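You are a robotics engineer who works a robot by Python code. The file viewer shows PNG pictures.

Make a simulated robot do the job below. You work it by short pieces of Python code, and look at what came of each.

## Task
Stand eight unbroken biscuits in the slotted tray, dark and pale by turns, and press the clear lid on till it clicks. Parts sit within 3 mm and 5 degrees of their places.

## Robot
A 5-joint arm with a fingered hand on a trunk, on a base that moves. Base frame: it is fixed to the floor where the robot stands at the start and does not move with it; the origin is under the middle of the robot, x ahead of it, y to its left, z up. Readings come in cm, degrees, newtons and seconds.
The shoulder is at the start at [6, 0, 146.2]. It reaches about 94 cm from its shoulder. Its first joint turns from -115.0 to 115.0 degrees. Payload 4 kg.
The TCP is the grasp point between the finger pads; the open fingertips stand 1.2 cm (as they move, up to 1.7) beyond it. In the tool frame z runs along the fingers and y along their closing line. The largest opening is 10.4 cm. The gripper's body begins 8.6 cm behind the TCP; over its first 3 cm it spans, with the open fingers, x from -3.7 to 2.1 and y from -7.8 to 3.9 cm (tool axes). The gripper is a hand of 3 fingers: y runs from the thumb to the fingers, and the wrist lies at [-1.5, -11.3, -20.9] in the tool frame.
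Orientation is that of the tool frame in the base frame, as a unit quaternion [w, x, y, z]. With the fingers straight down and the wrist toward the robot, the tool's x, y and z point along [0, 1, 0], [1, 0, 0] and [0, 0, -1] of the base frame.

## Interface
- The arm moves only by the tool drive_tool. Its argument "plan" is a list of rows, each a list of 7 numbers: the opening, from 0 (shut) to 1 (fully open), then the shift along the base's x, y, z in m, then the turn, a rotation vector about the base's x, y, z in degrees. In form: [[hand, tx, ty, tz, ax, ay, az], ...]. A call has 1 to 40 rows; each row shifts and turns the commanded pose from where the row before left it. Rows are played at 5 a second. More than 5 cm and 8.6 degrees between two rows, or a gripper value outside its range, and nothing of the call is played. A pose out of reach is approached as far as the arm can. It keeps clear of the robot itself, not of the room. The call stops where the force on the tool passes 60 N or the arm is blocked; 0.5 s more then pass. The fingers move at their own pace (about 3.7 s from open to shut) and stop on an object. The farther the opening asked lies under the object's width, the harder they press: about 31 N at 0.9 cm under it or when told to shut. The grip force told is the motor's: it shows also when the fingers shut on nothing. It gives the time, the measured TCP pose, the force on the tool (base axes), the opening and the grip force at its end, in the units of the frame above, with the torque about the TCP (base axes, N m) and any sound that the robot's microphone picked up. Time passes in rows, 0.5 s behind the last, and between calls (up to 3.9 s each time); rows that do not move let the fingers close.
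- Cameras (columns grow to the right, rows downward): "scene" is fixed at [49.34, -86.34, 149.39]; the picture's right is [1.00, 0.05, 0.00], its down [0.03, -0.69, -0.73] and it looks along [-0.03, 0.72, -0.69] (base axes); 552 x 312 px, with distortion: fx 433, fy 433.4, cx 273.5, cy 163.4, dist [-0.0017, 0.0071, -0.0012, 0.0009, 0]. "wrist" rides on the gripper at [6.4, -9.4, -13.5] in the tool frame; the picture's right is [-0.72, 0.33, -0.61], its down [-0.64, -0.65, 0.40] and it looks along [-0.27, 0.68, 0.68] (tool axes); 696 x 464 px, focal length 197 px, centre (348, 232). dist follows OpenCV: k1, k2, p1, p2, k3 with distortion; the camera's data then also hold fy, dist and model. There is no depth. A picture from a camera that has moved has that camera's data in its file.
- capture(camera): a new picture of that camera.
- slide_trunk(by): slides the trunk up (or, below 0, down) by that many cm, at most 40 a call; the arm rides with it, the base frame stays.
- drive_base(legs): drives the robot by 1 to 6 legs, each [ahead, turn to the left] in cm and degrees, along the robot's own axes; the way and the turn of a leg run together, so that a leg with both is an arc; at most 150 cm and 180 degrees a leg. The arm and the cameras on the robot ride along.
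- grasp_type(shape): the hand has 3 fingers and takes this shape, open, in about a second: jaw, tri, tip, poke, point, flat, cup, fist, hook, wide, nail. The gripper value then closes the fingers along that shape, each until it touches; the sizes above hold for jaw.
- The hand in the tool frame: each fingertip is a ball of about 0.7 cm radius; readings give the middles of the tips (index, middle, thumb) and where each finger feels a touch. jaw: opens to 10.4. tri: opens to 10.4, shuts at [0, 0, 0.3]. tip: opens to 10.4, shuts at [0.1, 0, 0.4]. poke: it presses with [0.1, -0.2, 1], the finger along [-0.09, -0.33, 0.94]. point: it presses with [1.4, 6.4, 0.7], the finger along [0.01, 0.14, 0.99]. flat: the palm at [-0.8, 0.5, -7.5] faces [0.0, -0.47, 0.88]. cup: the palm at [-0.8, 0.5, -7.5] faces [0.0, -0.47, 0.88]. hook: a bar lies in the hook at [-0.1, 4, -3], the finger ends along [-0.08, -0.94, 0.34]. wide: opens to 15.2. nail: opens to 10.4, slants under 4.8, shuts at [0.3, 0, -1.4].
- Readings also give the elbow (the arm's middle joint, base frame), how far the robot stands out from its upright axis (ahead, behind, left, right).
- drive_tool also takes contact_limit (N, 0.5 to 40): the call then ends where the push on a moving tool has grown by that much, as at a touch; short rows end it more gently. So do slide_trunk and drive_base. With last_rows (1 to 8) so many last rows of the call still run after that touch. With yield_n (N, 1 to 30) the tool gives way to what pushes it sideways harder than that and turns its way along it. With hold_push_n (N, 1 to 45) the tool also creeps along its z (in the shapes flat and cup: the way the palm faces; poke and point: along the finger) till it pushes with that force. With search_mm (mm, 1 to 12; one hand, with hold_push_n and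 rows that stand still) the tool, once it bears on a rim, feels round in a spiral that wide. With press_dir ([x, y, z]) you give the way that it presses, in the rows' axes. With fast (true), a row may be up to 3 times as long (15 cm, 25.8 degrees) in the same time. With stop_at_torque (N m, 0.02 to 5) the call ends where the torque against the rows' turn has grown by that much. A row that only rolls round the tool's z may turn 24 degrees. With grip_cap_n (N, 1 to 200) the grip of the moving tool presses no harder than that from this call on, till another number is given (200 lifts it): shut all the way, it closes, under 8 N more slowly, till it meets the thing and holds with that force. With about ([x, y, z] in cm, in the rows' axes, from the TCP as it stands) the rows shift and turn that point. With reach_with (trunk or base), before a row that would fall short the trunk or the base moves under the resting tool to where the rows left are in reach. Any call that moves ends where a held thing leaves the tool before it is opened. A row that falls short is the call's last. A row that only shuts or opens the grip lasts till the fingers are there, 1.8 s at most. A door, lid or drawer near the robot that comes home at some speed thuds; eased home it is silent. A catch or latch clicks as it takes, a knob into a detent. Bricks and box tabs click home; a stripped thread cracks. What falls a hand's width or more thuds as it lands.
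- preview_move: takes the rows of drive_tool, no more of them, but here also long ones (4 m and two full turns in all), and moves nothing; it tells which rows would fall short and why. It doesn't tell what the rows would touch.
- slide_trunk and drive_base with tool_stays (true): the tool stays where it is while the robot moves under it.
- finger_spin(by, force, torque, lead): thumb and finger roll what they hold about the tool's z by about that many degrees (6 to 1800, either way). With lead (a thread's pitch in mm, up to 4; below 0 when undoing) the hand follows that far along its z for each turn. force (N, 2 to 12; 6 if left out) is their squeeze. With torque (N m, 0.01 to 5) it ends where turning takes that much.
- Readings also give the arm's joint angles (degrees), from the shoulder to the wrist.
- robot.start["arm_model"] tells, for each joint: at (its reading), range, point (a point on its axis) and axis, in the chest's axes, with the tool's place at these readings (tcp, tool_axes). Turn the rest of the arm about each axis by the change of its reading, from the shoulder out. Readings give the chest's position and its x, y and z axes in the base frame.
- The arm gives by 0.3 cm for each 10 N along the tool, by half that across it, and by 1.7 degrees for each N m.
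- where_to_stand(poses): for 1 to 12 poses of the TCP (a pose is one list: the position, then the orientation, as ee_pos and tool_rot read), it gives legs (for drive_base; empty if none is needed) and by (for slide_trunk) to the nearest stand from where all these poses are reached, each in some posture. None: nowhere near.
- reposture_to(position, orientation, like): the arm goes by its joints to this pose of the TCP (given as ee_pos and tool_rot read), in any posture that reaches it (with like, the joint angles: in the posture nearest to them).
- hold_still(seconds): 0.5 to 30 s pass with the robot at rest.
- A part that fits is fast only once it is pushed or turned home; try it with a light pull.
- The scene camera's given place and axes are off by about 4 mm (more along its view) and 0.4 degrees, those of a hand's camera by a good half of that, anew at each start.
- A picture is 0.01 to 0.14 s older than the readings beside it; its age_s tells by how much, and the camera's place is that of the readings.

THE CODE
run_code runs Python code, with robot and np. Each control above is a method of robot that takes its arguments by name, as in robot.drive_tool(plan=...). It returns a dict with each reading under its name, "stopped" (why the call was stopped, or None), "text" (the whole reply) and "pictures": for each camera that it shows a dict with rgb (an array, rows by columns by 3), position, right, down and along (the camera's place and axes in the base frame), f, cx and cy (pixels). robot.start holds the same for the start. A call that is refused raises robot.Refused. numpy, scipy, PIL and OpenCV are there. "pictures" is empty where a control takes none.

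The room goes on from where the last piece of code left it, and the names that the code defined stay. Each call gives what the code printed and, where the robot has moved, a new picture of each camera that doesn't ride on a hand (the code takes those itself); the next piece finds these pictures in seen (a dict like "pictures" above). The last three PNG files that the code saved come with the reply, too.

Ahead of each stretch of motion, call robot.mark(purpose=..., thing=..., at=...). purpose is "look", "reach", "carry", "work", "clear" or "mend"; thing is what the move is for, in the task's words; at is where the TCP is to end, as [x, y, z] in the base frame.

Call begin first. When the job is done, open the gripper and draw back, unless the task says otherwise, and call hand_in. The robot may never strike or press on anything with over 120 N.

Request:
begin()

```text
The code runs in /workdir/runs/start0.
time: 0.0
ee_pos: [30.32, -15.12, 102.19]
tool_rot: [0.201, 0.857, 0.454, 0.134]
force: [0.2, 0.2, 0.2]
moment: [0.01, 0.02, -0.01]
opening: 10.35
finger_force: 0.0
shape: jaw
fingertips: [[0.57, 5.85, 0.38], [-1.1, 5.88, 0.39], [0.04, -5.9, 0.18]]
joint angles: [32.5, 94.2, 0.0, 137.9, 0.0, -117.3, 2.2]
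elbow: [34.63, -18.24, 140.07]
trunk travel left (down, up): [-97.5, 1.5]
robot x, y, heading: [0.06, -0.2, 0.3]
stands out: [42.7, 28.6, 32.6, 32.8]
chest position: [-0.09, -2.4, 146.45]
chest axes: [[1.0, 0.0, 0.0003], [0.0, 0.9999, 0.016], [-0.0003, -0.016, 0.9999]]
at 0 s; pictures: scene
```

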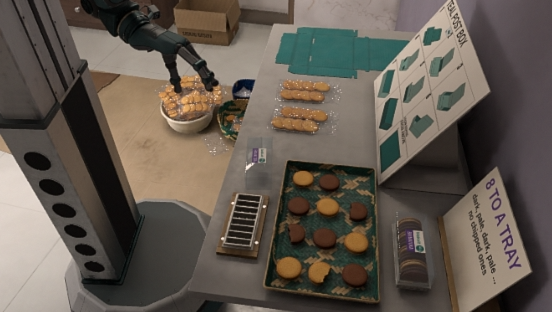

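```python
import numpy as np, cv2, json
from PIL import Image
s=robot.start
for k,v in s.items():
    if k not in('pictures',): print(k, ':', v)
p=s['pictures']['scene']
print({k:v for k,v in p.items() if k!='rgb'})
Image.fromarray(p['rgb']).resize((552*3,312*3),Image.LANCZOS).save('s0.png')
w=robot.capture(camera='wrist')
pw=w['pictures']['wrist']
print({k:v for k,v in pw.items() if k!='rgb'})
Image.fromarray(pw['rgb']).resize((696*2,464*2),Image.LANCZOS).save('w0.png')
Image.fromarray(p['rgb'][130:312,200:450]).resize((250*6,182*6),Image.BICUBIC).save('s0c.png')
```

```text
stopped : None
text : time: 0.0
ee_pos: [30.32, -15.12, 102.19]
tool_rot: [0.201, 0.857, 0.454, 0.134]
force: [0.2, 0.2, 0.2]
moment: [0.01, 0.02, -0.01]
opening: 10.35
finger_force: 0.0
shape: jaw
fingertips: [[0.57, 5.85, 0.38], [-1.1, 5.88, 0.39], [0.04, -5.9, 0.18]]
joint angles: [32.5, 94.2, 0.0, 137.9, 0.0, -117.3, 2.2]
elbow: [34.63, -18.24, 140.07]
trunk travel left (down, up): [-97.5, 1.5]
robot x, y, heading: [0.06, -0.2, 0.3]
stands out: [42.7, 28.6, 32.6, 32.8]
chest position: [-0.09, -2.4, 146.45]
chest axes: [[1.0, 0.0, 0.0003], [0.0, 0.9999, 0.016], [-0.0003, -0.016, 0.9999]]
time : 0.0
ee_pos : [30.32, -15.12, 102.19]
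tool_rot : [0.201, 0.857, 0.454, 0.134]
force : [0.2, 0.2, 0.2]
moment : [0.01, 0.02, -0.01]
opening : 10.35
finger_force : 0.0
shape : jaw
fingertips : [[0.57, 5.85, 0.38], [-1.1, 5.88, 0.39], [0.04, -5.9, 0.18]]
joint angles : [32.5, 94.2, 0.0, 137.9, 0.0, -117.3, 2.2]
elbow : [34.63, -18.24, 140.07]
trunk travel left (down, up) : [-97.5, 1.5]
robot x, y, heading : [0.06, -0.2, 0.3]
stands out : [42.7, 28.6, 32.6, 32.8]
chest position : [-0.09, -2.4, 146.45]
chest axes : [[1.0, 0.0, 0.0003], [0.0, 0.9999, 0.016], [-0.0003, -0.016, 0.9999]]
arm_model : {'at': [32.54, 94.2, 0.0, 137.89, 0.0, -117.33, 2.19], 'range': [[-112.0, 112.0], [-18.0, 155.0], [0.0, 0.0], [2.0, 147.0], [0.0, 0.0], [-115.0, 115.0], [-172.0, 172.0]], 'point': [[6.04, 2.17, -10.21], [6.04, 2.33, -0.21], [14.6, -3.14, -0.87], [34.34, -15.82, -6.14], [28.73, -12.4, -16.12], [12.69, -2.4, -31.09], [18.04, -5.87, -33.97]], 'axis': [[-0.0003, -0.016, -0.9999], [0.5379, 0.8429, -0.0136], [0.0, 0.0, 0.0], [0.5379, 0.8429, -0.0136], [0.0, 0.0, 0.0], [0.5379, 0.8429, -0.0136], [0.7654, -0.495, -0.4112]], 'slides': [False, False, False, False, False, False, False], 'tcp': [30.36, -11.94, -43.95], 'tool_axes': [[0.5509, 0.8343, 0.0211], [0.7262, -0.4918, 0.4803], [0.4111, -0.2493, -0.8768]]}
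{'position': array([ 49.34, -86.34, 149.39]), 'right': array([0.9989, 0.0479, 0.    ]), 'down': array([ 0.033 , -0.6878, -0.7251]), 'along': array([-0.0347,  0.7243, -0.6886]), 'f': 433.0, 'cx': 273.5, 'cy': 163.4, 'fy': 433.4, 'dist': array([-0.0017,  0.0071, -0.0012,  0.0009,  0.    ]), 'model': 'radial', 'age_s': 0.05}
{'position': array([ 21.31,  -2.2 , 110.03]), 'right': array([-0.4114, -0.6287,  0.6598]), 'down': array([-0.6608, -0.2929, -0.6911]), 'along': array([ 0.6277, -0.7203, -0.295 ]), 'f': 197.0, 'cx': 348.0, 'cy': 232.0, 'age_s': 0.021}
at 0 s; pictures: s0.png, w0.png, s0c.png
```

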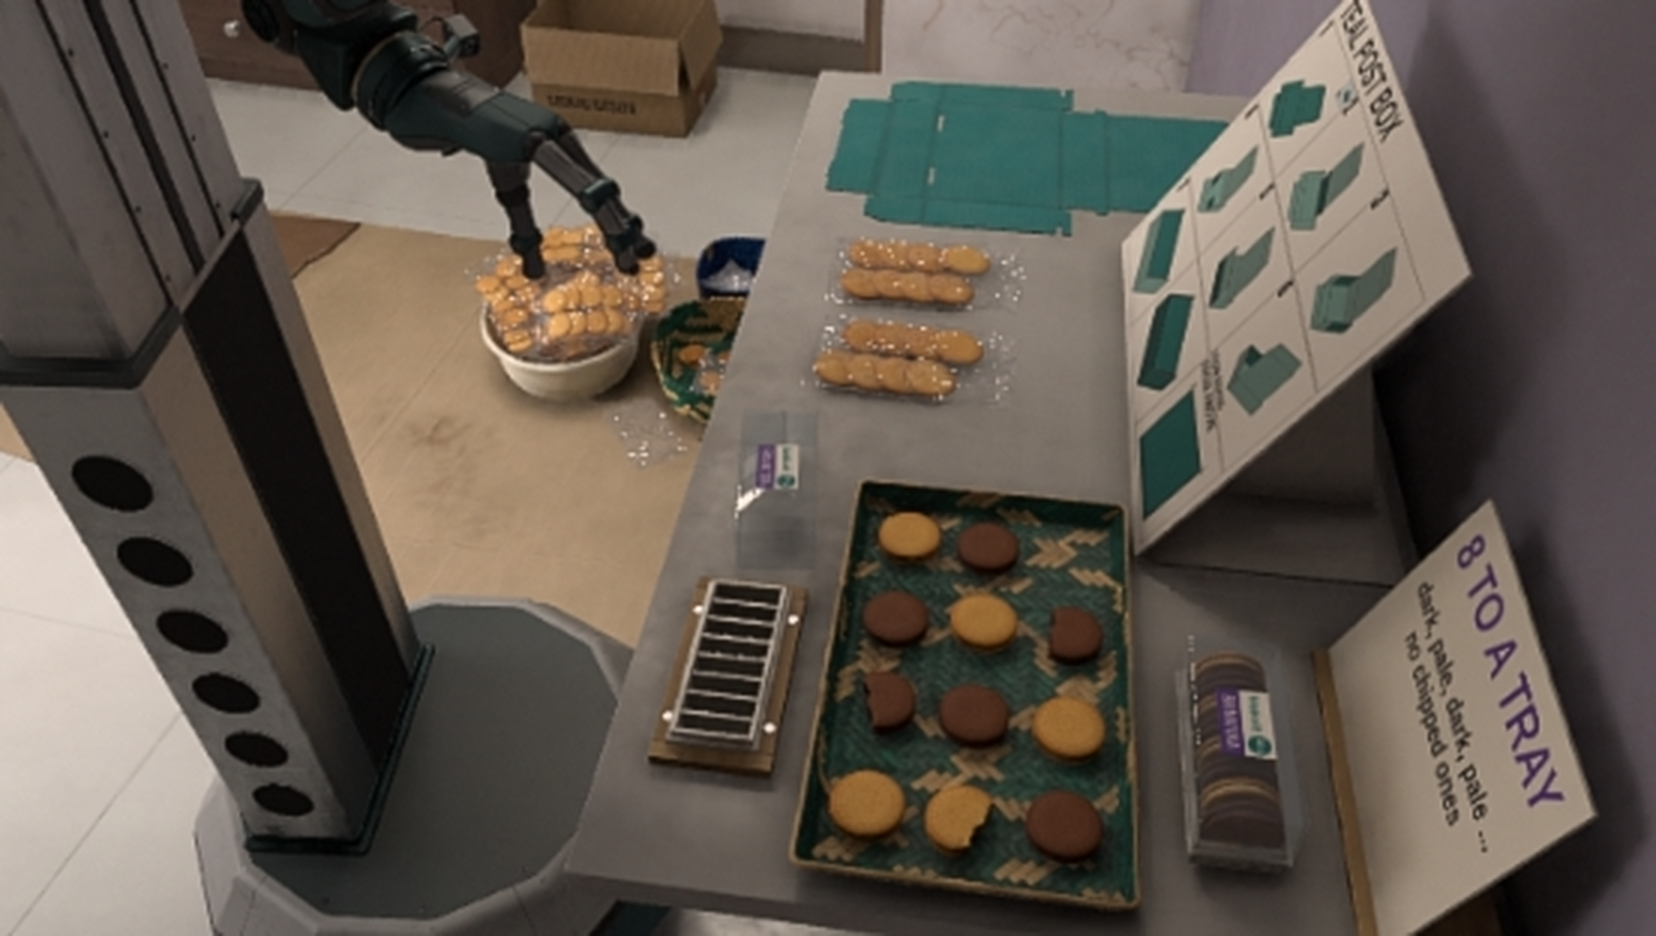

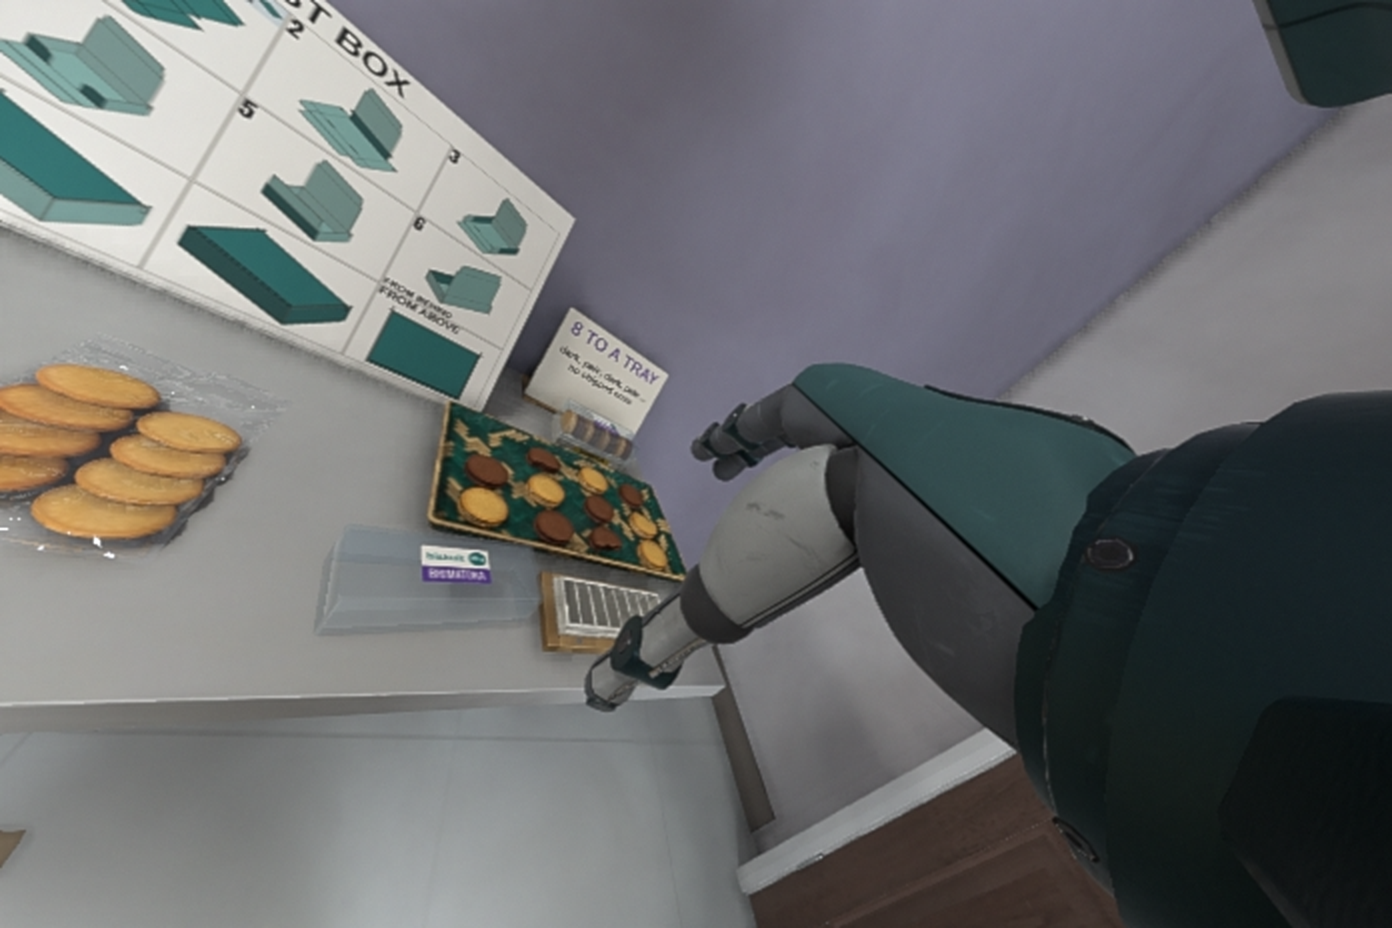

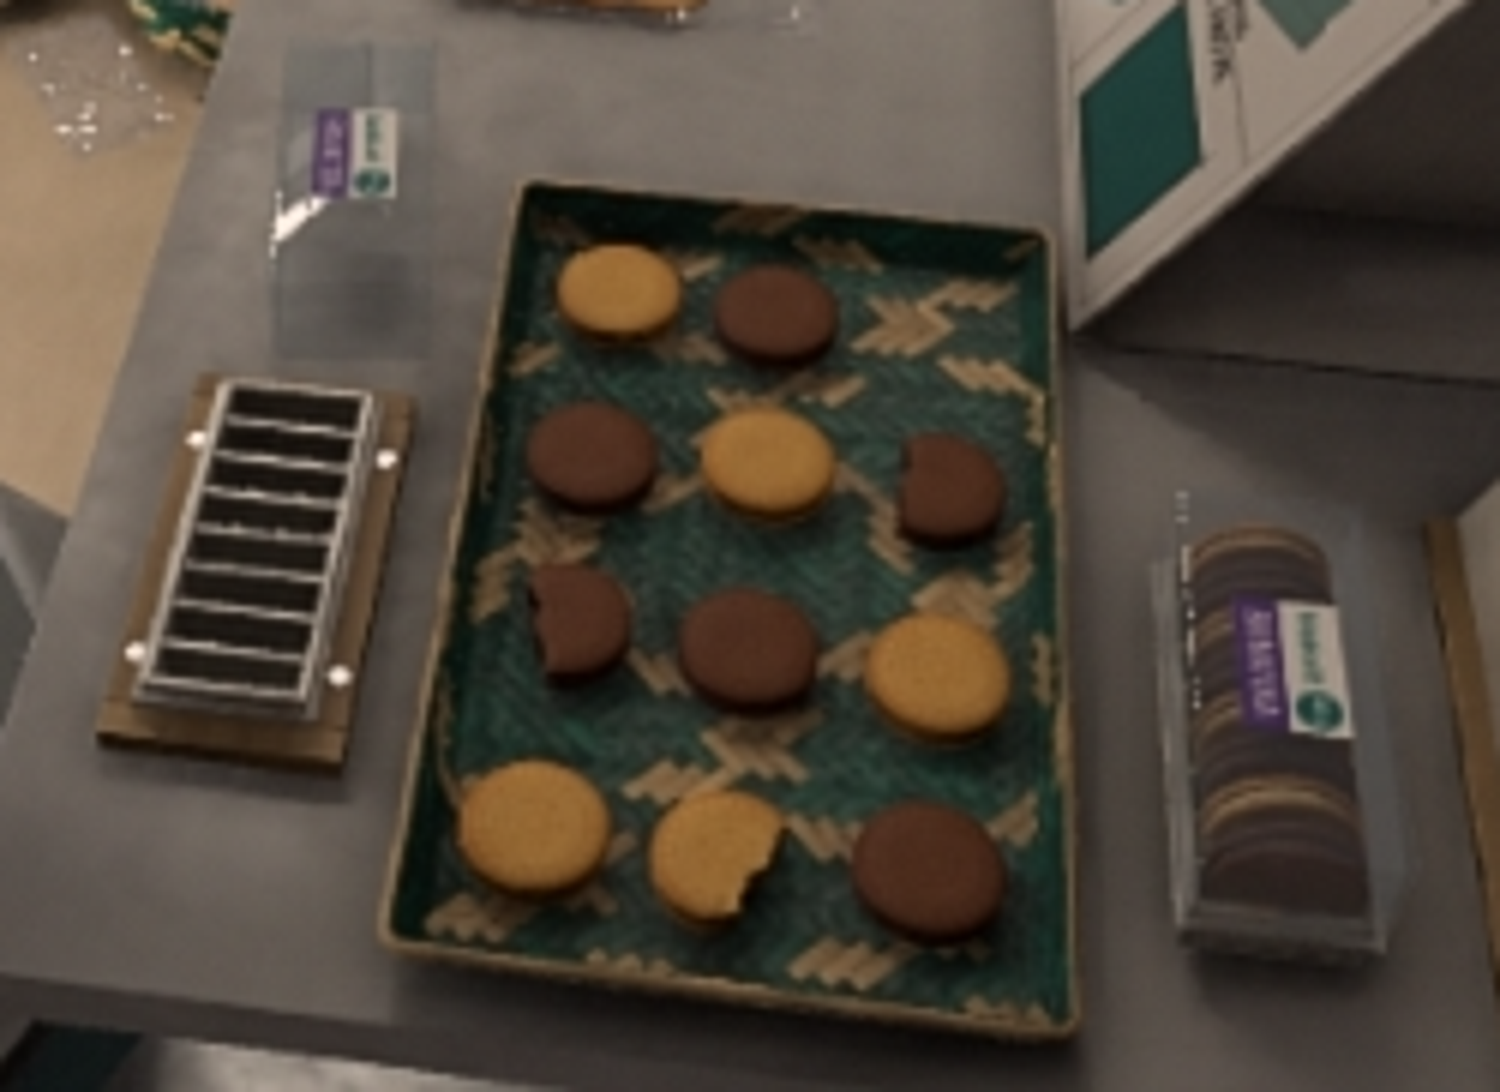

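```python
from scipy.spatial.transform import Rotation as R
from scipy.optimize import least_squares
def cap(cam,n=6):
    ims=[]
    for i in range(n):
        r=robot.capture(camera=cam); p=r['pictures'][cam]; ims.append(p['rgb'].astype(float))
    p=dict(p); p['avg']=np.mean(ims,0); p['std']=np.std(ims,0).mean(); p['rd']={k:v for k,v in r.items() if k not in('pictures','text')}
    return p
def crop(p,x0,y0,x1,y1,k,name,gain=1.0,gamma=1.0,pts=None,lines=None,grid=True):
    im=p['avg'] if 'avg' in p else p['rgb'].astype(float)
    c=im[y0:y1,x0:x1]
    c=255*np.clip(c*gain/255,0,1)**gamma
    c=cv2.resize(c.astype(np.float32),None,fx=k,fy=k,interpolation=cv2.INTER_CUBIC)
    c=np.ascontiguousarray(np.clip(c,0,255).astype(np.uint8))
    f=lambda u,v:(int(round(((u-x0+0.5)*k-0.5)*16)),int(round(((v-y0+0.5)*k-0.5)*16)))
    if grid:
        st=10 if k>=5 else 20 if k>=3 else 50
        for u in range((x0//st+1)*st,x1,st):
            X=f(u,0)[0]//16; cv2.line(c,(X,0),(X,8),(255,255,0),1); cv2.putText(c,str(u),(X-12,20),0,0.4,(255,255,0),1)
        for v in range((y0//st+1)*st,y1,st):
            Y=f(0,v)[1]//16; cv2.line(c,(0,Y),(8,Y),(255,255,0),1); cv2.putText(c,str(v),(10,Y+4),0,0.4,(255,255,0),1)
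    if pts is not None:
        for u,v in pts: cv2.circle(c,f(u,v),2*16,(255,0,0),-1,cv2.LINE_AA,4)
    if lines is not None:
        for L in lines:
            for a,b in zip(L[:-1],L[1:]): cv2.line(c,f(*a),f(*b),(0,255,255),1,cv2.LINE_AA,4)
    Image.fromarray(c).save(name)
def proj(p,X):
    X=np.atleast_2d(X)-p['position']
    x=X@p['right']/(X@p['along']); y=X@p['down']/(X@p['along'])
    if 'dist' in p:
        k1,k2,p1,p2,k3=p['dist']; r2=x*x+y*y; rad=1+k1*r2+k2*r2**2+k3*r2**3
        x,y=x*rad+2*p1*x*y+p2*(r2+2*x*x), y*rad+p1*(r2+2*y*y)+2*p2*x*y
    return np.c_[p['f']*x+p['cx'],p.get('fy',p['f'])*y+p['cy']]
def ray(p,u,v):
    x=(u-p['cx'])/p['f']; y=(v-p['cy'])/p.get('fy',p['f'])
    if 'dist' in p:
        x,y=cv2.undistortPoints(np.array([[[x,y]]],float),np.eye(3),np.array(p['dist']))[0,0]
    d=x*p['right']+y*p['down']+p['along']; return d/np.linalg.norm(d)
def onz(p,u,v,z):
    d=ray(p,u,v); return p['position']+d*(z-p['position'][2])/d[2]
def tri(obs):
    A=np.zeros((3,3));b=np.zeros(3)
    for p,u,v in obs:
        d=ray(p,u,v);M=np.eye(3)-np.outer(d,d);A+=M;b+=M@p['position']
    X=np.linalg.solve(A,b)
    return X,[np.round(proj(p,X)[0]-[u,v],1) for p,u,v in obs]
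S0=cap('scene',12); W0=cap('wrist',12)
print(S0['std'],W0['std'],W0['rd'])
crop(S0,205,180,285,265,12,'a.png',gain=1.4,gamma=0.8)
crop(W0,145,190,355,340,7,'b.png',gain=1.2,gamma=0.9)
crop(S0,380,200,450,300,11,'c.png',gain=1.8,gamma=0.8)
```

```text
0.7160948896984219 4.531268038974978 {'stopped': None, 'taken': ''}
at 0 s; pictures: a.png, b.png, c.png
```

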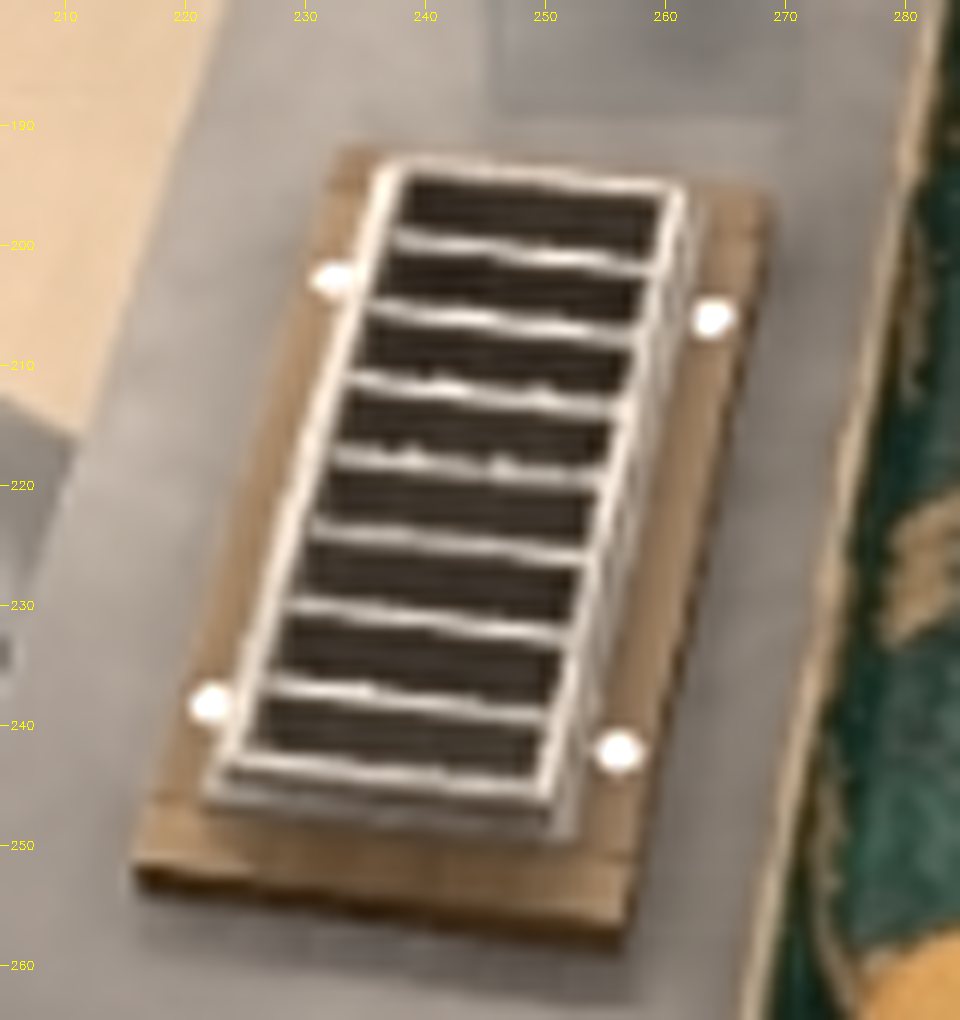

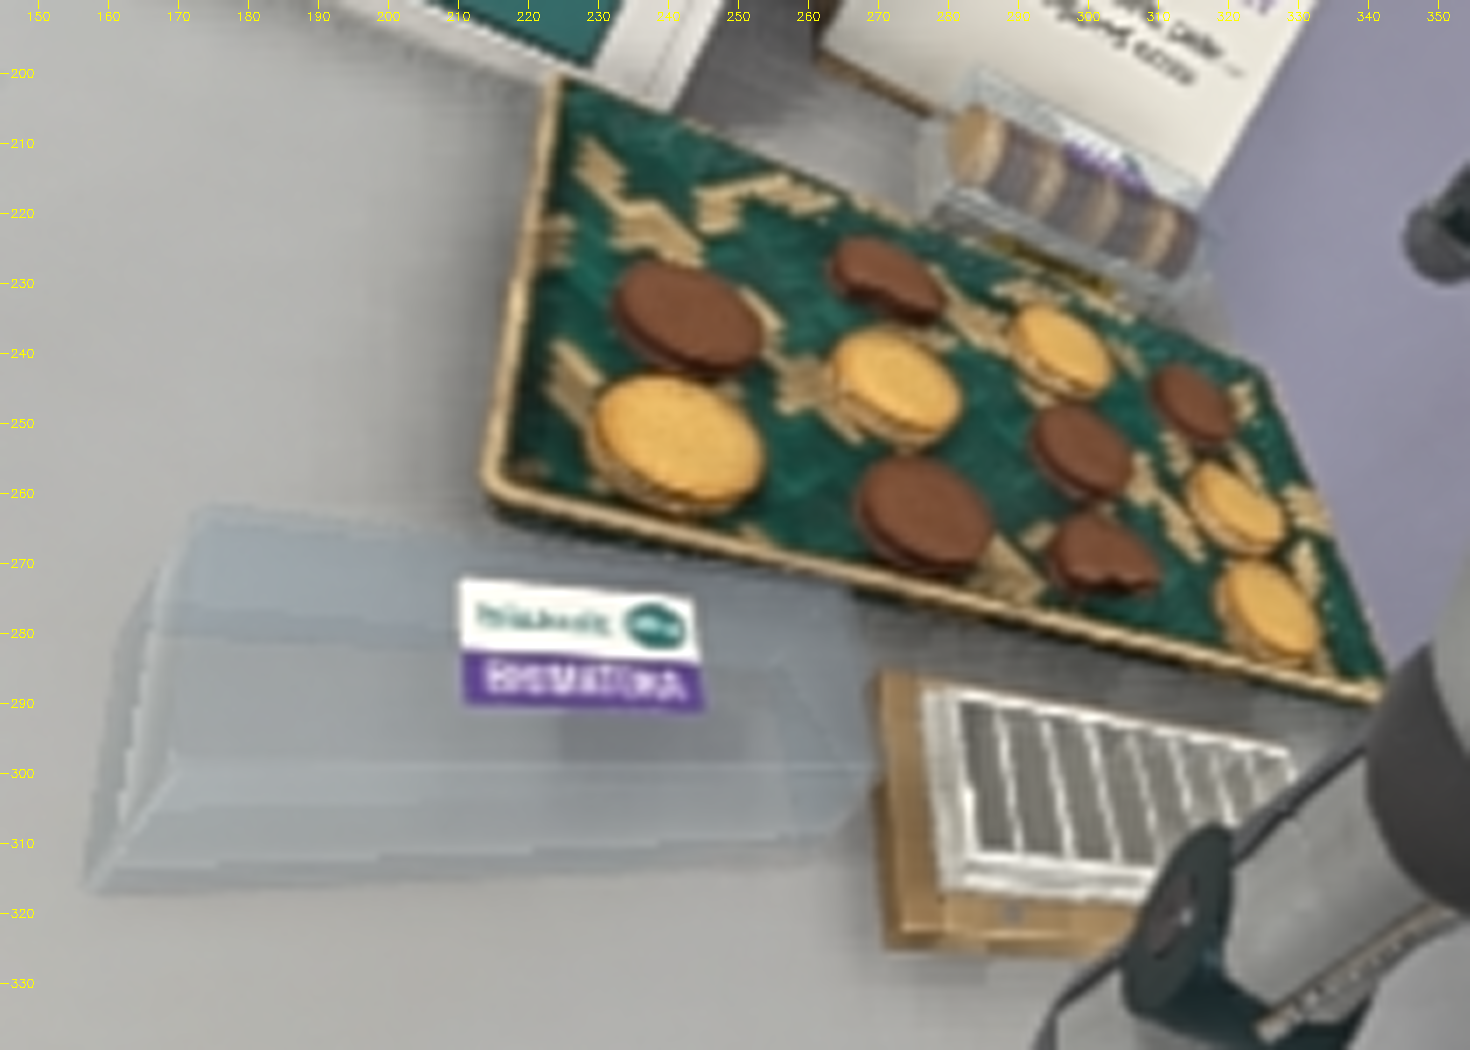

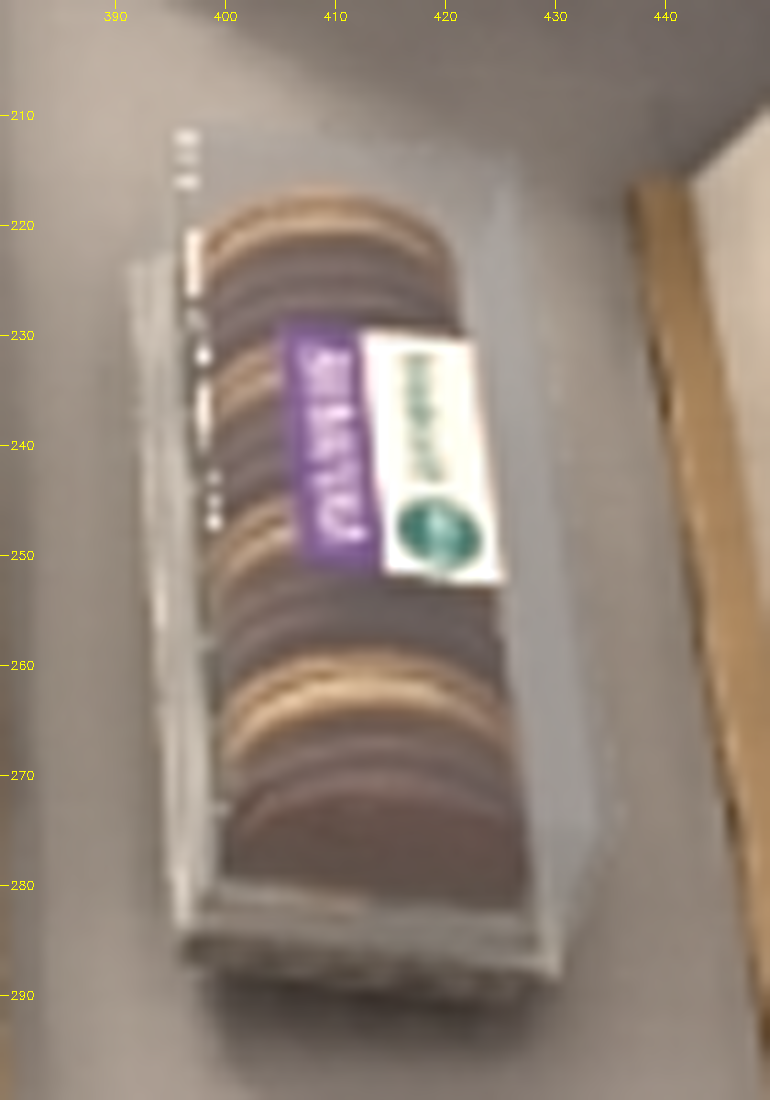

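```python
def uc(x0,y0,k): return lambda X,Y:(x0+(X+0.5)/k-0.5,y0+(Y+0.5)/k-0.5)
a=uc(205,180,12); b=uc(145,190,7); s6=uc(200,130,6)
bis={'P1':((619,288),(680,437)),'D1':((777,310),(688,313)),'D2':((591,452),(926,510)),'P2':((768,460),(897,382)),'D3':((749,645),(1083,448)),'P3':((938,675),(1062,347)),'P4':((535,826),(1270,607)),'D4':((928,868),(1193,401))}
for k,(u,w_) in bis.items():
    print(k,tri([(S0,*s6(*u)),(W0,*b(*w_))]))
for k,(u,w_) in {'board+y-x':((340,146),(888,932)),'board+y+x':((772,188),(880,672)),'tray+y-x':((388,163),(968,858)),'tray+y+x':((677,190),(952,692)),'tray-y+x':((546,790),(1285,750)),'pin':((333,278),(1012,908))}.items():
    print(k,tri([(S0,*a(*u)),(W0,*b(*w_))]))
for k,(u,w_) in {'lab+y+x':((397,109),(460,579)),'lab-y+x':((394,198),(693,599)),'lab-y-x':((311,197),(705,712)),'lab+y-x':((317,109),(464,704)),'bask+y-x':((524,184),(488,482)),'bask+y+x':((1048,234),(553,75))}.items():
    print(k,tri([(S0,*s6(*u)),(W0,*b(*w_))]))
crop(S0,230,125,290,200,13,'a.png',gain=1.7,gamma=1.3)
crop(W0,150,250,280,325,11,'b.png',gain=1.4,gamma=2.5)
```

```text
P1 (array([ 52.62920858, -18.69283248,  81.10008937]), [array([ 0.2, -0.2]), array([0.1, 0.3])])
D1 (array([ 58.42601381, -19.4178572 ,  80.98672662]), [array([ 0.3, -0.3]), array([0.1, 0.3])])
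D2 (array([ 51.70901378, -26.61586714,  81.02608569]), [array([ 0.5, -0.4]), array([0.2, 0.5])])
P2 (array([ 57.79963635, -26.70667626,  81.01893709]), [array([ 0.3, -0.3]), array([0.1, 0.4])])
D3 (array([ 56.87321038, -34.63758871,  81.01794776]), [array([ 0.5, -0.4]), array([0.1, 0.4])])
P3 (array([ 62.9344588 , -35.47530571,  81.01108182]), [array([ 0.7, -0.6]), array([0.2, 0.6])])
P4 (array([ 50.14823466, -41.78855512,  81.05673829]), [array([ 0.8, -0.5]), array([0.2, 0.6])])
D4 (array([ 62.04315676, -42.58774606,  80.99489466]), [array([ 1. , -0.7]), array([0.2, 0.7])])
board+y-x (array([ 37.62236456, -23.02454779,  80.42794078]), [array([ 0.6, -0.3]), array([0.3, 0.8])])
board+y+x (array([ 45.37594005, -23.98406299,  80.70021318]), [array([ 0.1, -0. ]), array([0. , 0.1])])
tray+y-x (array([ 38.74984921, -24.66163056,  81.81724278]), [array([ 0.6, -0.3]), array([0.3, 0.7])])
tray+y+x (array([ 43.84206321, -25.21276206,  81.96256195]), [array([ 0.3, -0.2]), array([0.1, 0.4])])
tray-y+x (array([ 42.69835164, -38.04102505,  82.03554352]), [array([ 0.6, -0.2]), array([0.2, 0.4])])
pin (array([ 37.93272388, -26.48868322,  80.79058485]), [array([ 0.6, -0.3]), array([0.3, 0.8])])
lab+y+x (array([ 44.05484809, -12.17776652,  83.78721506]), [array([ 0.2, -0.2]), array([0.1, 0.4])])
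lab-y+x (array([ 44.28406254, -17.08564278,  83.80455843]), [array([ 0.4, -0.3]), array([0.2, 0.6])])
lab-y-x (array([ 41.20294516, -17.13927847,  83.73446304]), [array([ 0.3, -0.2]), array([0.2, 0.5])])
lab+y-x (array([ 40.98710995, -12.32531162,  83.76276156]), [array([ 0.1, -0.1]), array([0.1, 0.2])])
bask+y-x (array([ 49.05067478, -13.60028574,  81.51750817]), [array([ 0.5, -0.4]), array([0.3, 0.9])])
bask+y+x (array([ 68.67590781, -15.37723823,  81.3797491 ]), [array([ 0.1, -0.1]), array([0. , 0.1])])
at 0 s; pictures: a.png, b.png
```

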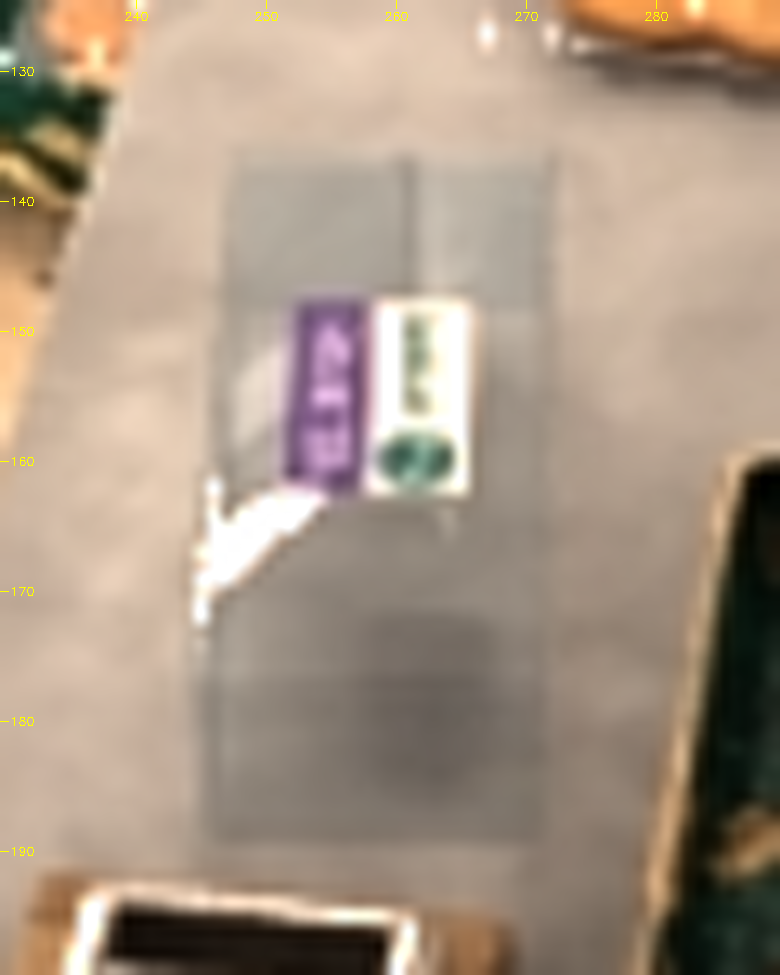

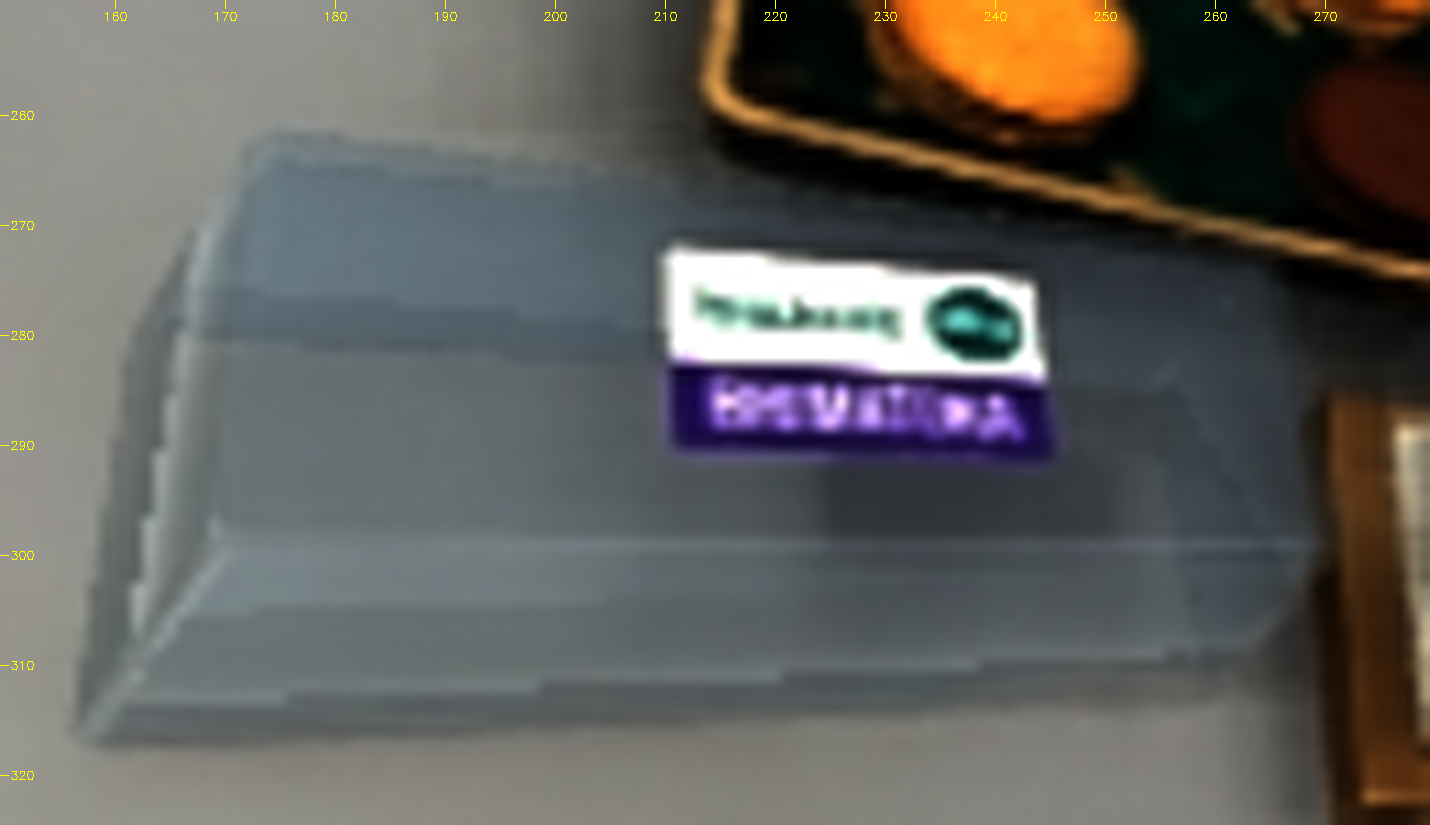

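```python
np.set_printoptions(precision=3,suppress=True,linewidth=160)
am=robot.start['arm_model']
def Rq(q): return R.from_quat([q[1],q[2],q[3],q[0]]).as_matrix()
def qR(M):
    q=R.from_matrix(M).as_quat(); return [q[3],q[0],q[1],q[2]]
def orth(M):
    U,_,V=np.linalg.svd(M); return U@V
C0=orth(np.array(s['chest axes']).T); c0=np.array(s['chest position'])
cn=C0.T@c0
J=[0,1,3,5,6]
PT=[C0@np.array(am['point'][j])+c0-cn for j in J]
AX=[C0@np.array(am['axis'][j]) for j in J]; AX=[a_/np.linalg.norm(a_) for a_ in AX]
Q0=np.array([am['at'][j] for j in J]); RNG=np.array([am['range'][j] for j in J])
T0=C0@np.array(am['tcp'])+c0-cn; R0=orth(C0@np.array(am['tool_axes']).T)
def fk(q,c,C):
    p=T0.copy(); M=R0.copy()
    for i in range(4,-1,-1):
        Q=R.from_rotvec(AX[i]*np.radians(q[i]-Q0[i])).as_matrix()
        p=PT[i]+Q@(p-PT[i]); M=Q@M
    return c+C@p, C@M
p_,M_=fk(Q0,c0,C0); print(p_,s['ee_pos'],np.degrees(R.from_matrix(M_@Rq(s['tool_rot']).T).as_rotvec()))
print(np.array(PT),np.array(AX))
AT=R0.T@AX[4]; WT=R0.T@(PT[4]-T0); print('roll axis',AT,'pt',WT,'pitch pt',R0.T@(PT[3]-T0))
Rt=Rq(s['tool_rot'])
print('cam in tool',Rt.T@(W0['position']-s['ee_pos']),Rt.T@W0['right'],Rt.T@W0['down'],Rt.T@W0['along'])
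def ik_axis(pt_tool,n_tool,P,N,c,C,q0):
    def f(q):
        p,M=fk(q,c,C); return np.r_[p+M@pt_tool-P,30*(M@n_tool-N)]
    r=least_squares(f,q0); return r.x,np.linalg.norm(r.fun)
ang=np.radians(-5.1); ex=np.array([np.cos(ang),np.sin(ang),0]); ey=np.array([-np.sin(ang),np.cos(ang),0]); ez=np.array([0,0,1.])
B0={k:tri([(S0,*s6(*u)),(W0,*b(*w_))])[0] for k,(u,w_) in bis.items()}
def place_sol(P,c,C,pt=np.array([0,0,0.9])):
    def f(x):
        p,M=fk(x[:5],c,C); th=np.radians(x[5]); n=np.array([np.cos(th),0,-np.sin(th)])
        return np.r_[p+M@pt-P,30*(M@n-ey),30*M[2,1]]
    r=least_squares(f,[40,110,90,-70,40,45]); return r.x,np.linalg.norm(r.fun)
for dx,dz in [(0,-15),(8,-12),(12,-12)]:
    c=c0+[dx,0,dz]; print('---',dx,dz)
    for i in (0,2,4,7):
        P=np.array([40.7,-31.4,82.8])+ey*(i-3.5)*1.61
        print(i,*place_sol(P,c,C0))
    for k,P in B0.items():
        th=np.radians(48); n=np.array([np.cos(th),0,-np.sin(th)])
        q,e=ik_axis(np.array([0,0,.9]),n,P-[0,0,.5],ez,c,C0,[30,110,90,-70,-50]); p_,M_=fk(q,c,C0)
        print(k,q,round(e,2),'y az',np.degrees(np.arctan2(M_[1,1],M_[0,1])).round(1))
```

```text
[ 30.253 -15.271 102.102] [30.32, -15.12, 102.19] [0.111 0.073 0.035]
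[[  5.999  -0.01  -10.192]
 [  5.996  -0.01   -0.191]
 [ 34.298 -18.063  -6.402]
 [ 12.655  -4.246 -31.14 ]
 [ 18.006  -7.669 -34.074]] [[-0.     0.    -1.   ]
 [ 0.538  0.843  0.   ]
 [ 0.538  0.843  0.   ]
 [ 0.538  0.843  0.   ]
 [ 0.766 -0.488 -0.419]]
roll axis [0.    0.602 0.799] pt [ -1.513  -7.139 -15.329] pitch pt [ -1.505 -11.347 -20.919]
cam in tool [  6.164  -9.417 -13.524] [-0.719  0.328 -0.612] [-0.641 -0.653  0.403] [-0.268  0.682  0.68 ]
--- 0 -15
0 [ 43.354  73.308 113.637 -57.052 -50.819  35.58 ] 3.697217587969476e-14
2 [ 40.621  72.152 116.45  -56.358 -46.667  31.667] 4.513141495077376e-14
4 [ 37.68   71.231 118.935 -55.817 -42.388  27.908] 3.69215781927734e-14
7 [ 32.869  70.232 122.086 -55.243 -35.681  22.492] 3.6055150622023497e-14
P1 [ 24.952  83.359 108.387 -65.71   55.203] 0.0 y az -65.9
D1 [ 23.098  83.33   99.188 -56.455  55.189] 0.0 y az -64.1
D2 [ 33.276  83.076 104.782 -61.94   55.281] 0.0 y az -74.3
P2 [ 30.012  83.475  95.549 -53.061  55.248] 0.0 y az -71.0
D3 [ 36.934  84.186  89.832 -48.149  55.322] 0.0 y az -78.0
P3 [ 34.355  87.026  77.464 -38.587  55.293] 0.0 y az -75.4
P4 [ 46.301  83.668  91.998 -49.912  55.443] 0.0 y az -87.4
D4 [ 39.614  89.409  69.299 -32.874  55.354] 0.0 y az -80.7
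--- 8 -12
0 [ 49.727  84.891 115.594 -78.306 -61.584  47.195] 3.60188219086599e-13
2 [ 46.976  83.142 119.212 -76.361 -56.693  41.633] 1.2779417280212314e-13
4 [ 43.95   81.838 122.272 -74.79  -51.752  36.5  ] 2.043386329948094e-13
7 [ 38.848  80.526 126.014 -72.982 -44.068  29.353] 8.41401967370532e-14
P1 [ 29.59   90.931 112.625 -77.587  55.244] 0.0 y az -70.6
D1 [ 26.908  88.931 105.494 -68.419  55.22 ] 0.0 y az -67.9
D2 [ 38.884  89.599 109.132 -72.888  55.345] 0.0 y az -80.0
P2 [ 34.599  88.269 102.009 -64.379  55.295] 0.0 y az -75.6
D3 [ 42.061  87.976  96.499 -58.671  55.385] 0.0 y az -83.2
P3 [ 38.738  88.902  86.737 -49.794  55.343] 0.0 y az -79.8
P4 [ 52.465  87.789  96.88  -58.981  55.534] 0.0 y az -93.6
D4 [ 44.274  90.277  79.235 -43.735  55.415] 0.0 y az -85.4
--- 12 -12
0 [ 53.374  91.662 115.43  -91.898 -69.138  56.818] 7.250195271801722e-13
2 [ 50.687  88.93  120.274 -88.6   -63.424  49.42 ] 4.07406574090004e-13
4 [ 47.682  86.994 124.106 -86.001 -57.905  42.965] 1.9723321112434669e-13
7 [ 42.516  85.096 128.571 -83.007 -49.525  34.331] 1.0123981457262087e-13
P1 [ 32.525  93.152 116.349 -83.573  55.273] 0.0 y az -73.6
D1 [ 29.258  90.186 110.203 -74.415  55.241] 0.0 y az -70.3
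D2 [ 42.314  91.112 112.953 -78.264  55.388] 0.0 y az -83.4
P2 [ 37.367  88.999 106.81  -69.946  55.327] 0.0 y az -78.4
D3 [ 45.072  88.086 101.415 -63.733  55.426] 0.0 y az -86.2
P3 [ 41.287  88.169  92.82  -55.176  55.375] 0.0 y az -82.4
P4 [ 55.997  87.869 100.991 -63.206  55.59 ] 0.0 y az -97.2
D4 [ 46.933  89.003  85.615 -48.871  55.452] 0.0 y az -88.1
at 0 s; pictures: none, as the robot has not moved
```

```python
LOG=[]
def show(r,full=False):
    global last
    last=r; LOG.append({k:v for k,v in r.items() if k!='pictures'})
    if full: print(r['text'])
    else: print({k:r.get(k) for k in('stopped','time','ee_pos','tool_rot','force','opening','finger_force','fingertips')}, [ (k,r[k]) for k in r if 'ouch' in k or 'sound' in k or 'mean' in k])
    return r
VIEWS={}
def snap(name,n=8):
    w=cap('wrist',n); sc=cap('scene',4)
    w['st']=sc['st']=LOG[-1]; VIEWS[name]=(w,sc); return w,sc
W0['st']=S0['st']={k:v for k,v in s.items() if k!='pictures'}; VIEWS['start']=(W0,S0)
robot.mark(purpose='reach',thing='dark biscuit',at=[51.3,-26.7,81.3])
show(robot.grasp_type(shape='tip'),True)
snap('tip')
show(robot.drive_base(legs=[[13,0]]),True)
w,sc=snap('base')
crop(w,0,0,696,464,2,'a.png')
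crop(sc,130,0,310,130,7,'b.png',gain=1.8,gamma=0.7)
```

```text
time: 0.9
ee_pos: [30.35, -15.13, 102.2]
tool_rot: [0.2, 0.858, 0.454, 0.134]
force: [0.2, -0.3, 0.4]
moment: [-0.02, -0.02, -0.01]
opening: 10.32
finger_force: 0.1
shape: tip
fingertips: [[0.14, 5.89, 0.32], [-0.9, -0.32, -4.29], [0.04, -5.9, 0.18]]
joint angles: [32.5, 94.1, 0.0, 137.9, 0.0, -117.2, 2.2]
elbow: [34.43, -18.05, 140.03]
trunk travel left (down, up): [-97.5, 1.5]
robot x, y, heading: [0.06, -0.2, 0.3]
stands out: [42.7, 28.6, 32.6, 32.8]
chest position: [-0.09, -2.4, 146.45]
chest axes: [[1.0, 0.0, 0.0003], [0.0, 0.9999, 0.016], [-0.0003, -0.016, 0.9999]]
time: 2.8
ee_pos: [43.26, -15.13, 102.17]
tool_rot: [0.2, 0.857, 0.455, 0.134]
force: [0.4, -0.4, 0.2]
moment: [-0.02, 0.02, -0.03]
opening: 10.39
finger_force: 0.1
shape: tip
fingertips: [[0.0, 5.72, 0.16], [-1.0, -0.42, -4.76], [0.05, -6.12, 0.24]]
joint angles: [32.5, 94.2, 0.0, 138.0, 0.0, -117.4, 2.3]
elbow: [47.14, -17.87, 140.17]
trunk travel left (down, up): [-97.5, 1.5]
robot x, y, heading: [12.65, -0.02, -0.1]
stands out: [42.7, 28.6, 32.6, 32.8]
chest position: [12.91, -2.27, 146.41]
chest axes: [[1.0, 0.0002, 0.0002], [-0.0002, 0.9999, 0.0161], [-0.0002, -0.0161, 0.9999]]
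at 3 s; pictures: scene, a.png, b.png
```

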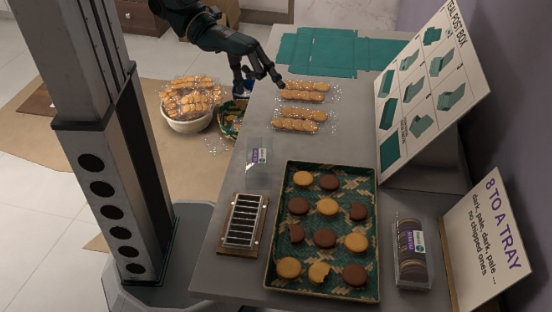

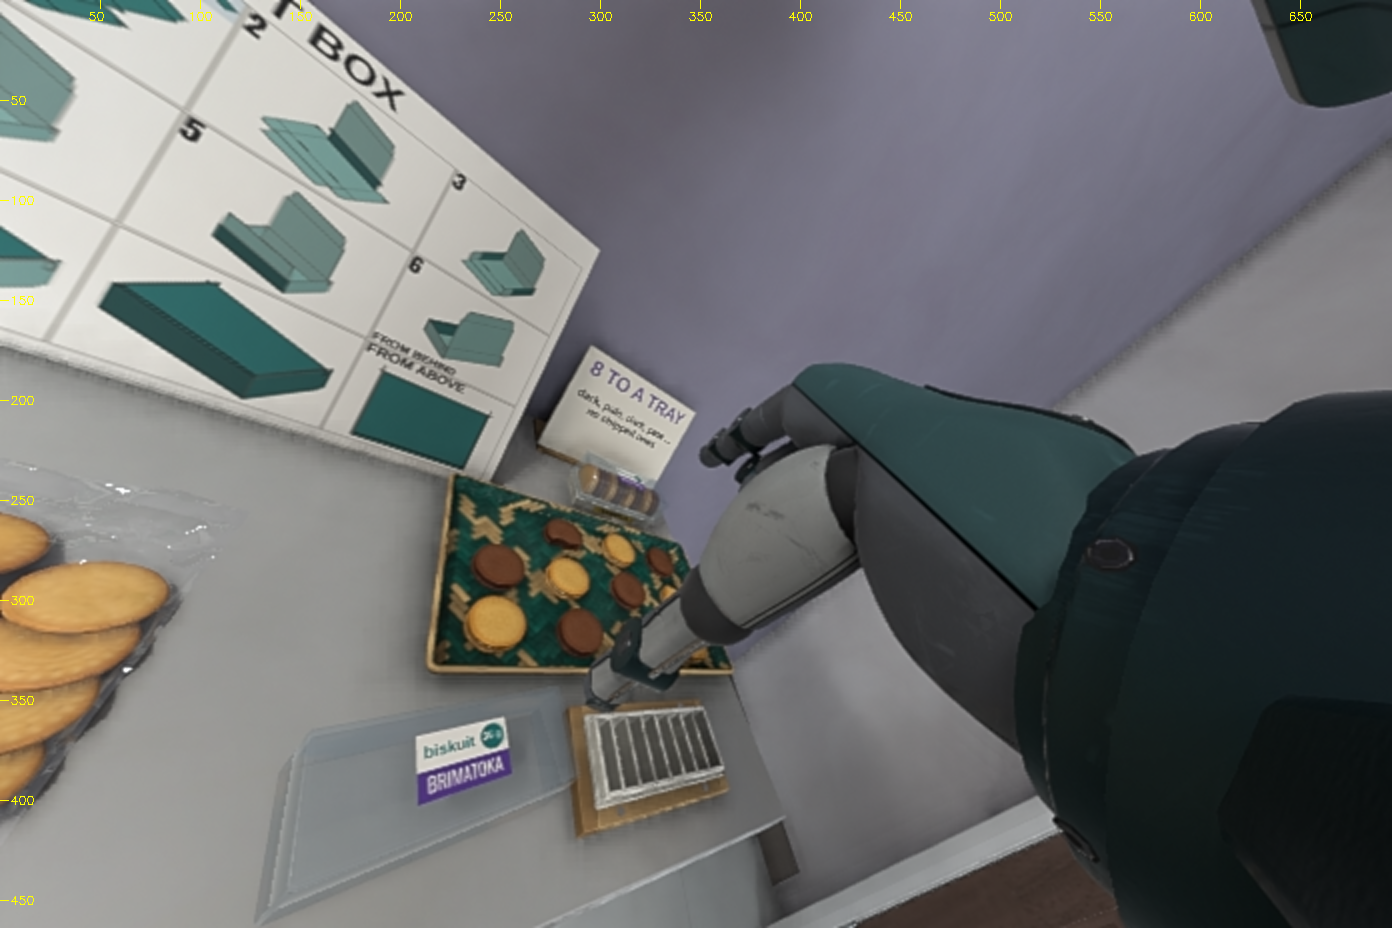

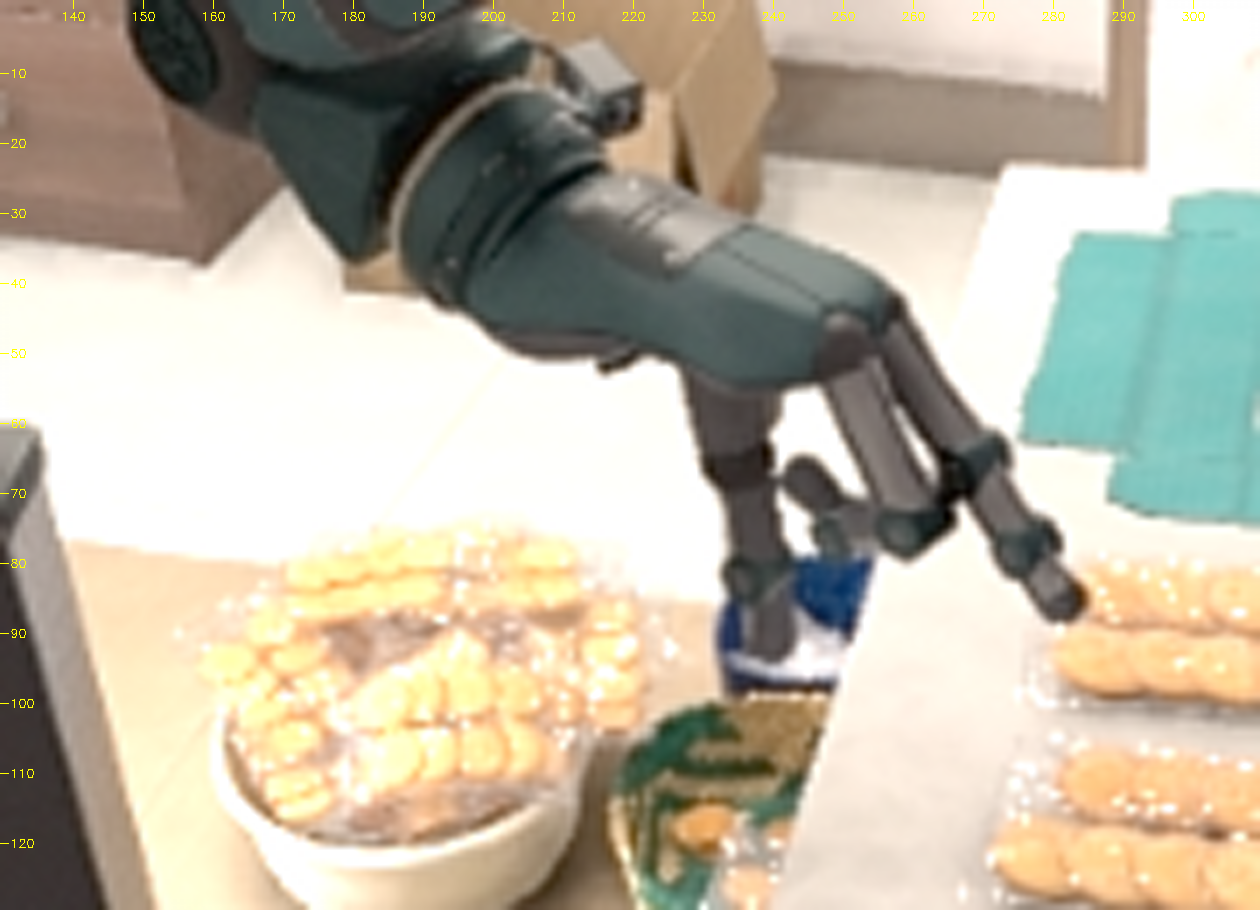

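```python
show(robot.slide_trunk(by=-10),True)
w,sc=snap('trunk',12)
for n,(w_,_) in VIEWS.items():
    st=w_['st']; Rt=Rq(st['tool_rot'])
    q=np.array(st['joint angles'])[J]; p_,M_=fk(q,np.array(st['chest position']),orth(np.array(st['chest axes']).T))
    print(n,w_['position'],Rt.T@(w_['position']-st['ee_pos']),Rt.T@w_['along'],'fk err',p_-st['ee_pos'])
crop(w,0,0,696,464,2,'a.png')
```

```text
time: 4.6
ee_pos: [43.31, -15.11, 92.29]
tool_rot: [0.2, 0.857, 0.455, 0.135]
force: [-0.9, 0.3, -0.4]
moment: [-0.01, 0.0, 0.01]
opening: 10.39
finger_force: 0.0
shape: tip
fingertips: [[0.0, 5.72, 0.16], [-1.0, -0.42, -4.76], [0.05, -6.12, 0.24]]
joint angles: [32.4, 94.1, 0.0, 137.8, 0.0, -117.2, 2.3]
elbow: [47.38, -18.08, 130.11]
trunk travel left (down, up): [-87.5, 11.5]
robot x, y, heading: [12.65, -0.02, -0.1]
stands out: [42.8, 28.6, 32.6, 32.8]
chest position: [12.89, -2.24, 136.61]
chest axes: [[1.0, 0.0001, 0.0001], [-0.0002, 0.9999, 0.0165], [-0.0001, -0.0165, 0.9999]]
start [ 21.31  -2.2  110.03] [  6.164  -9.417 -13.524] [-0.268  0.682  0.68 ] fk err [-0.069 -0.126 -0.097]
tip [ 21.34  -2.21 110.04] [  6.161  -9.453 -13.5  ] [-0.268  0.684  0.679] fk err [-0.053 -0.145 -0.094]
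base [ 34.22  -2.17 110.25] [  6.223  -9.365 -13.731] [-0.268  0.683  0.679] fk err [-0.043  0.051 -0.074]
trunk [ 34.51  -2.19 100.22] [  6.334  -9.231 -13.488] [-0.267  0.683  0.679] fk err [ 0.043  0.033 -0.043]
at 5 s; pictures: scene, a.png
```

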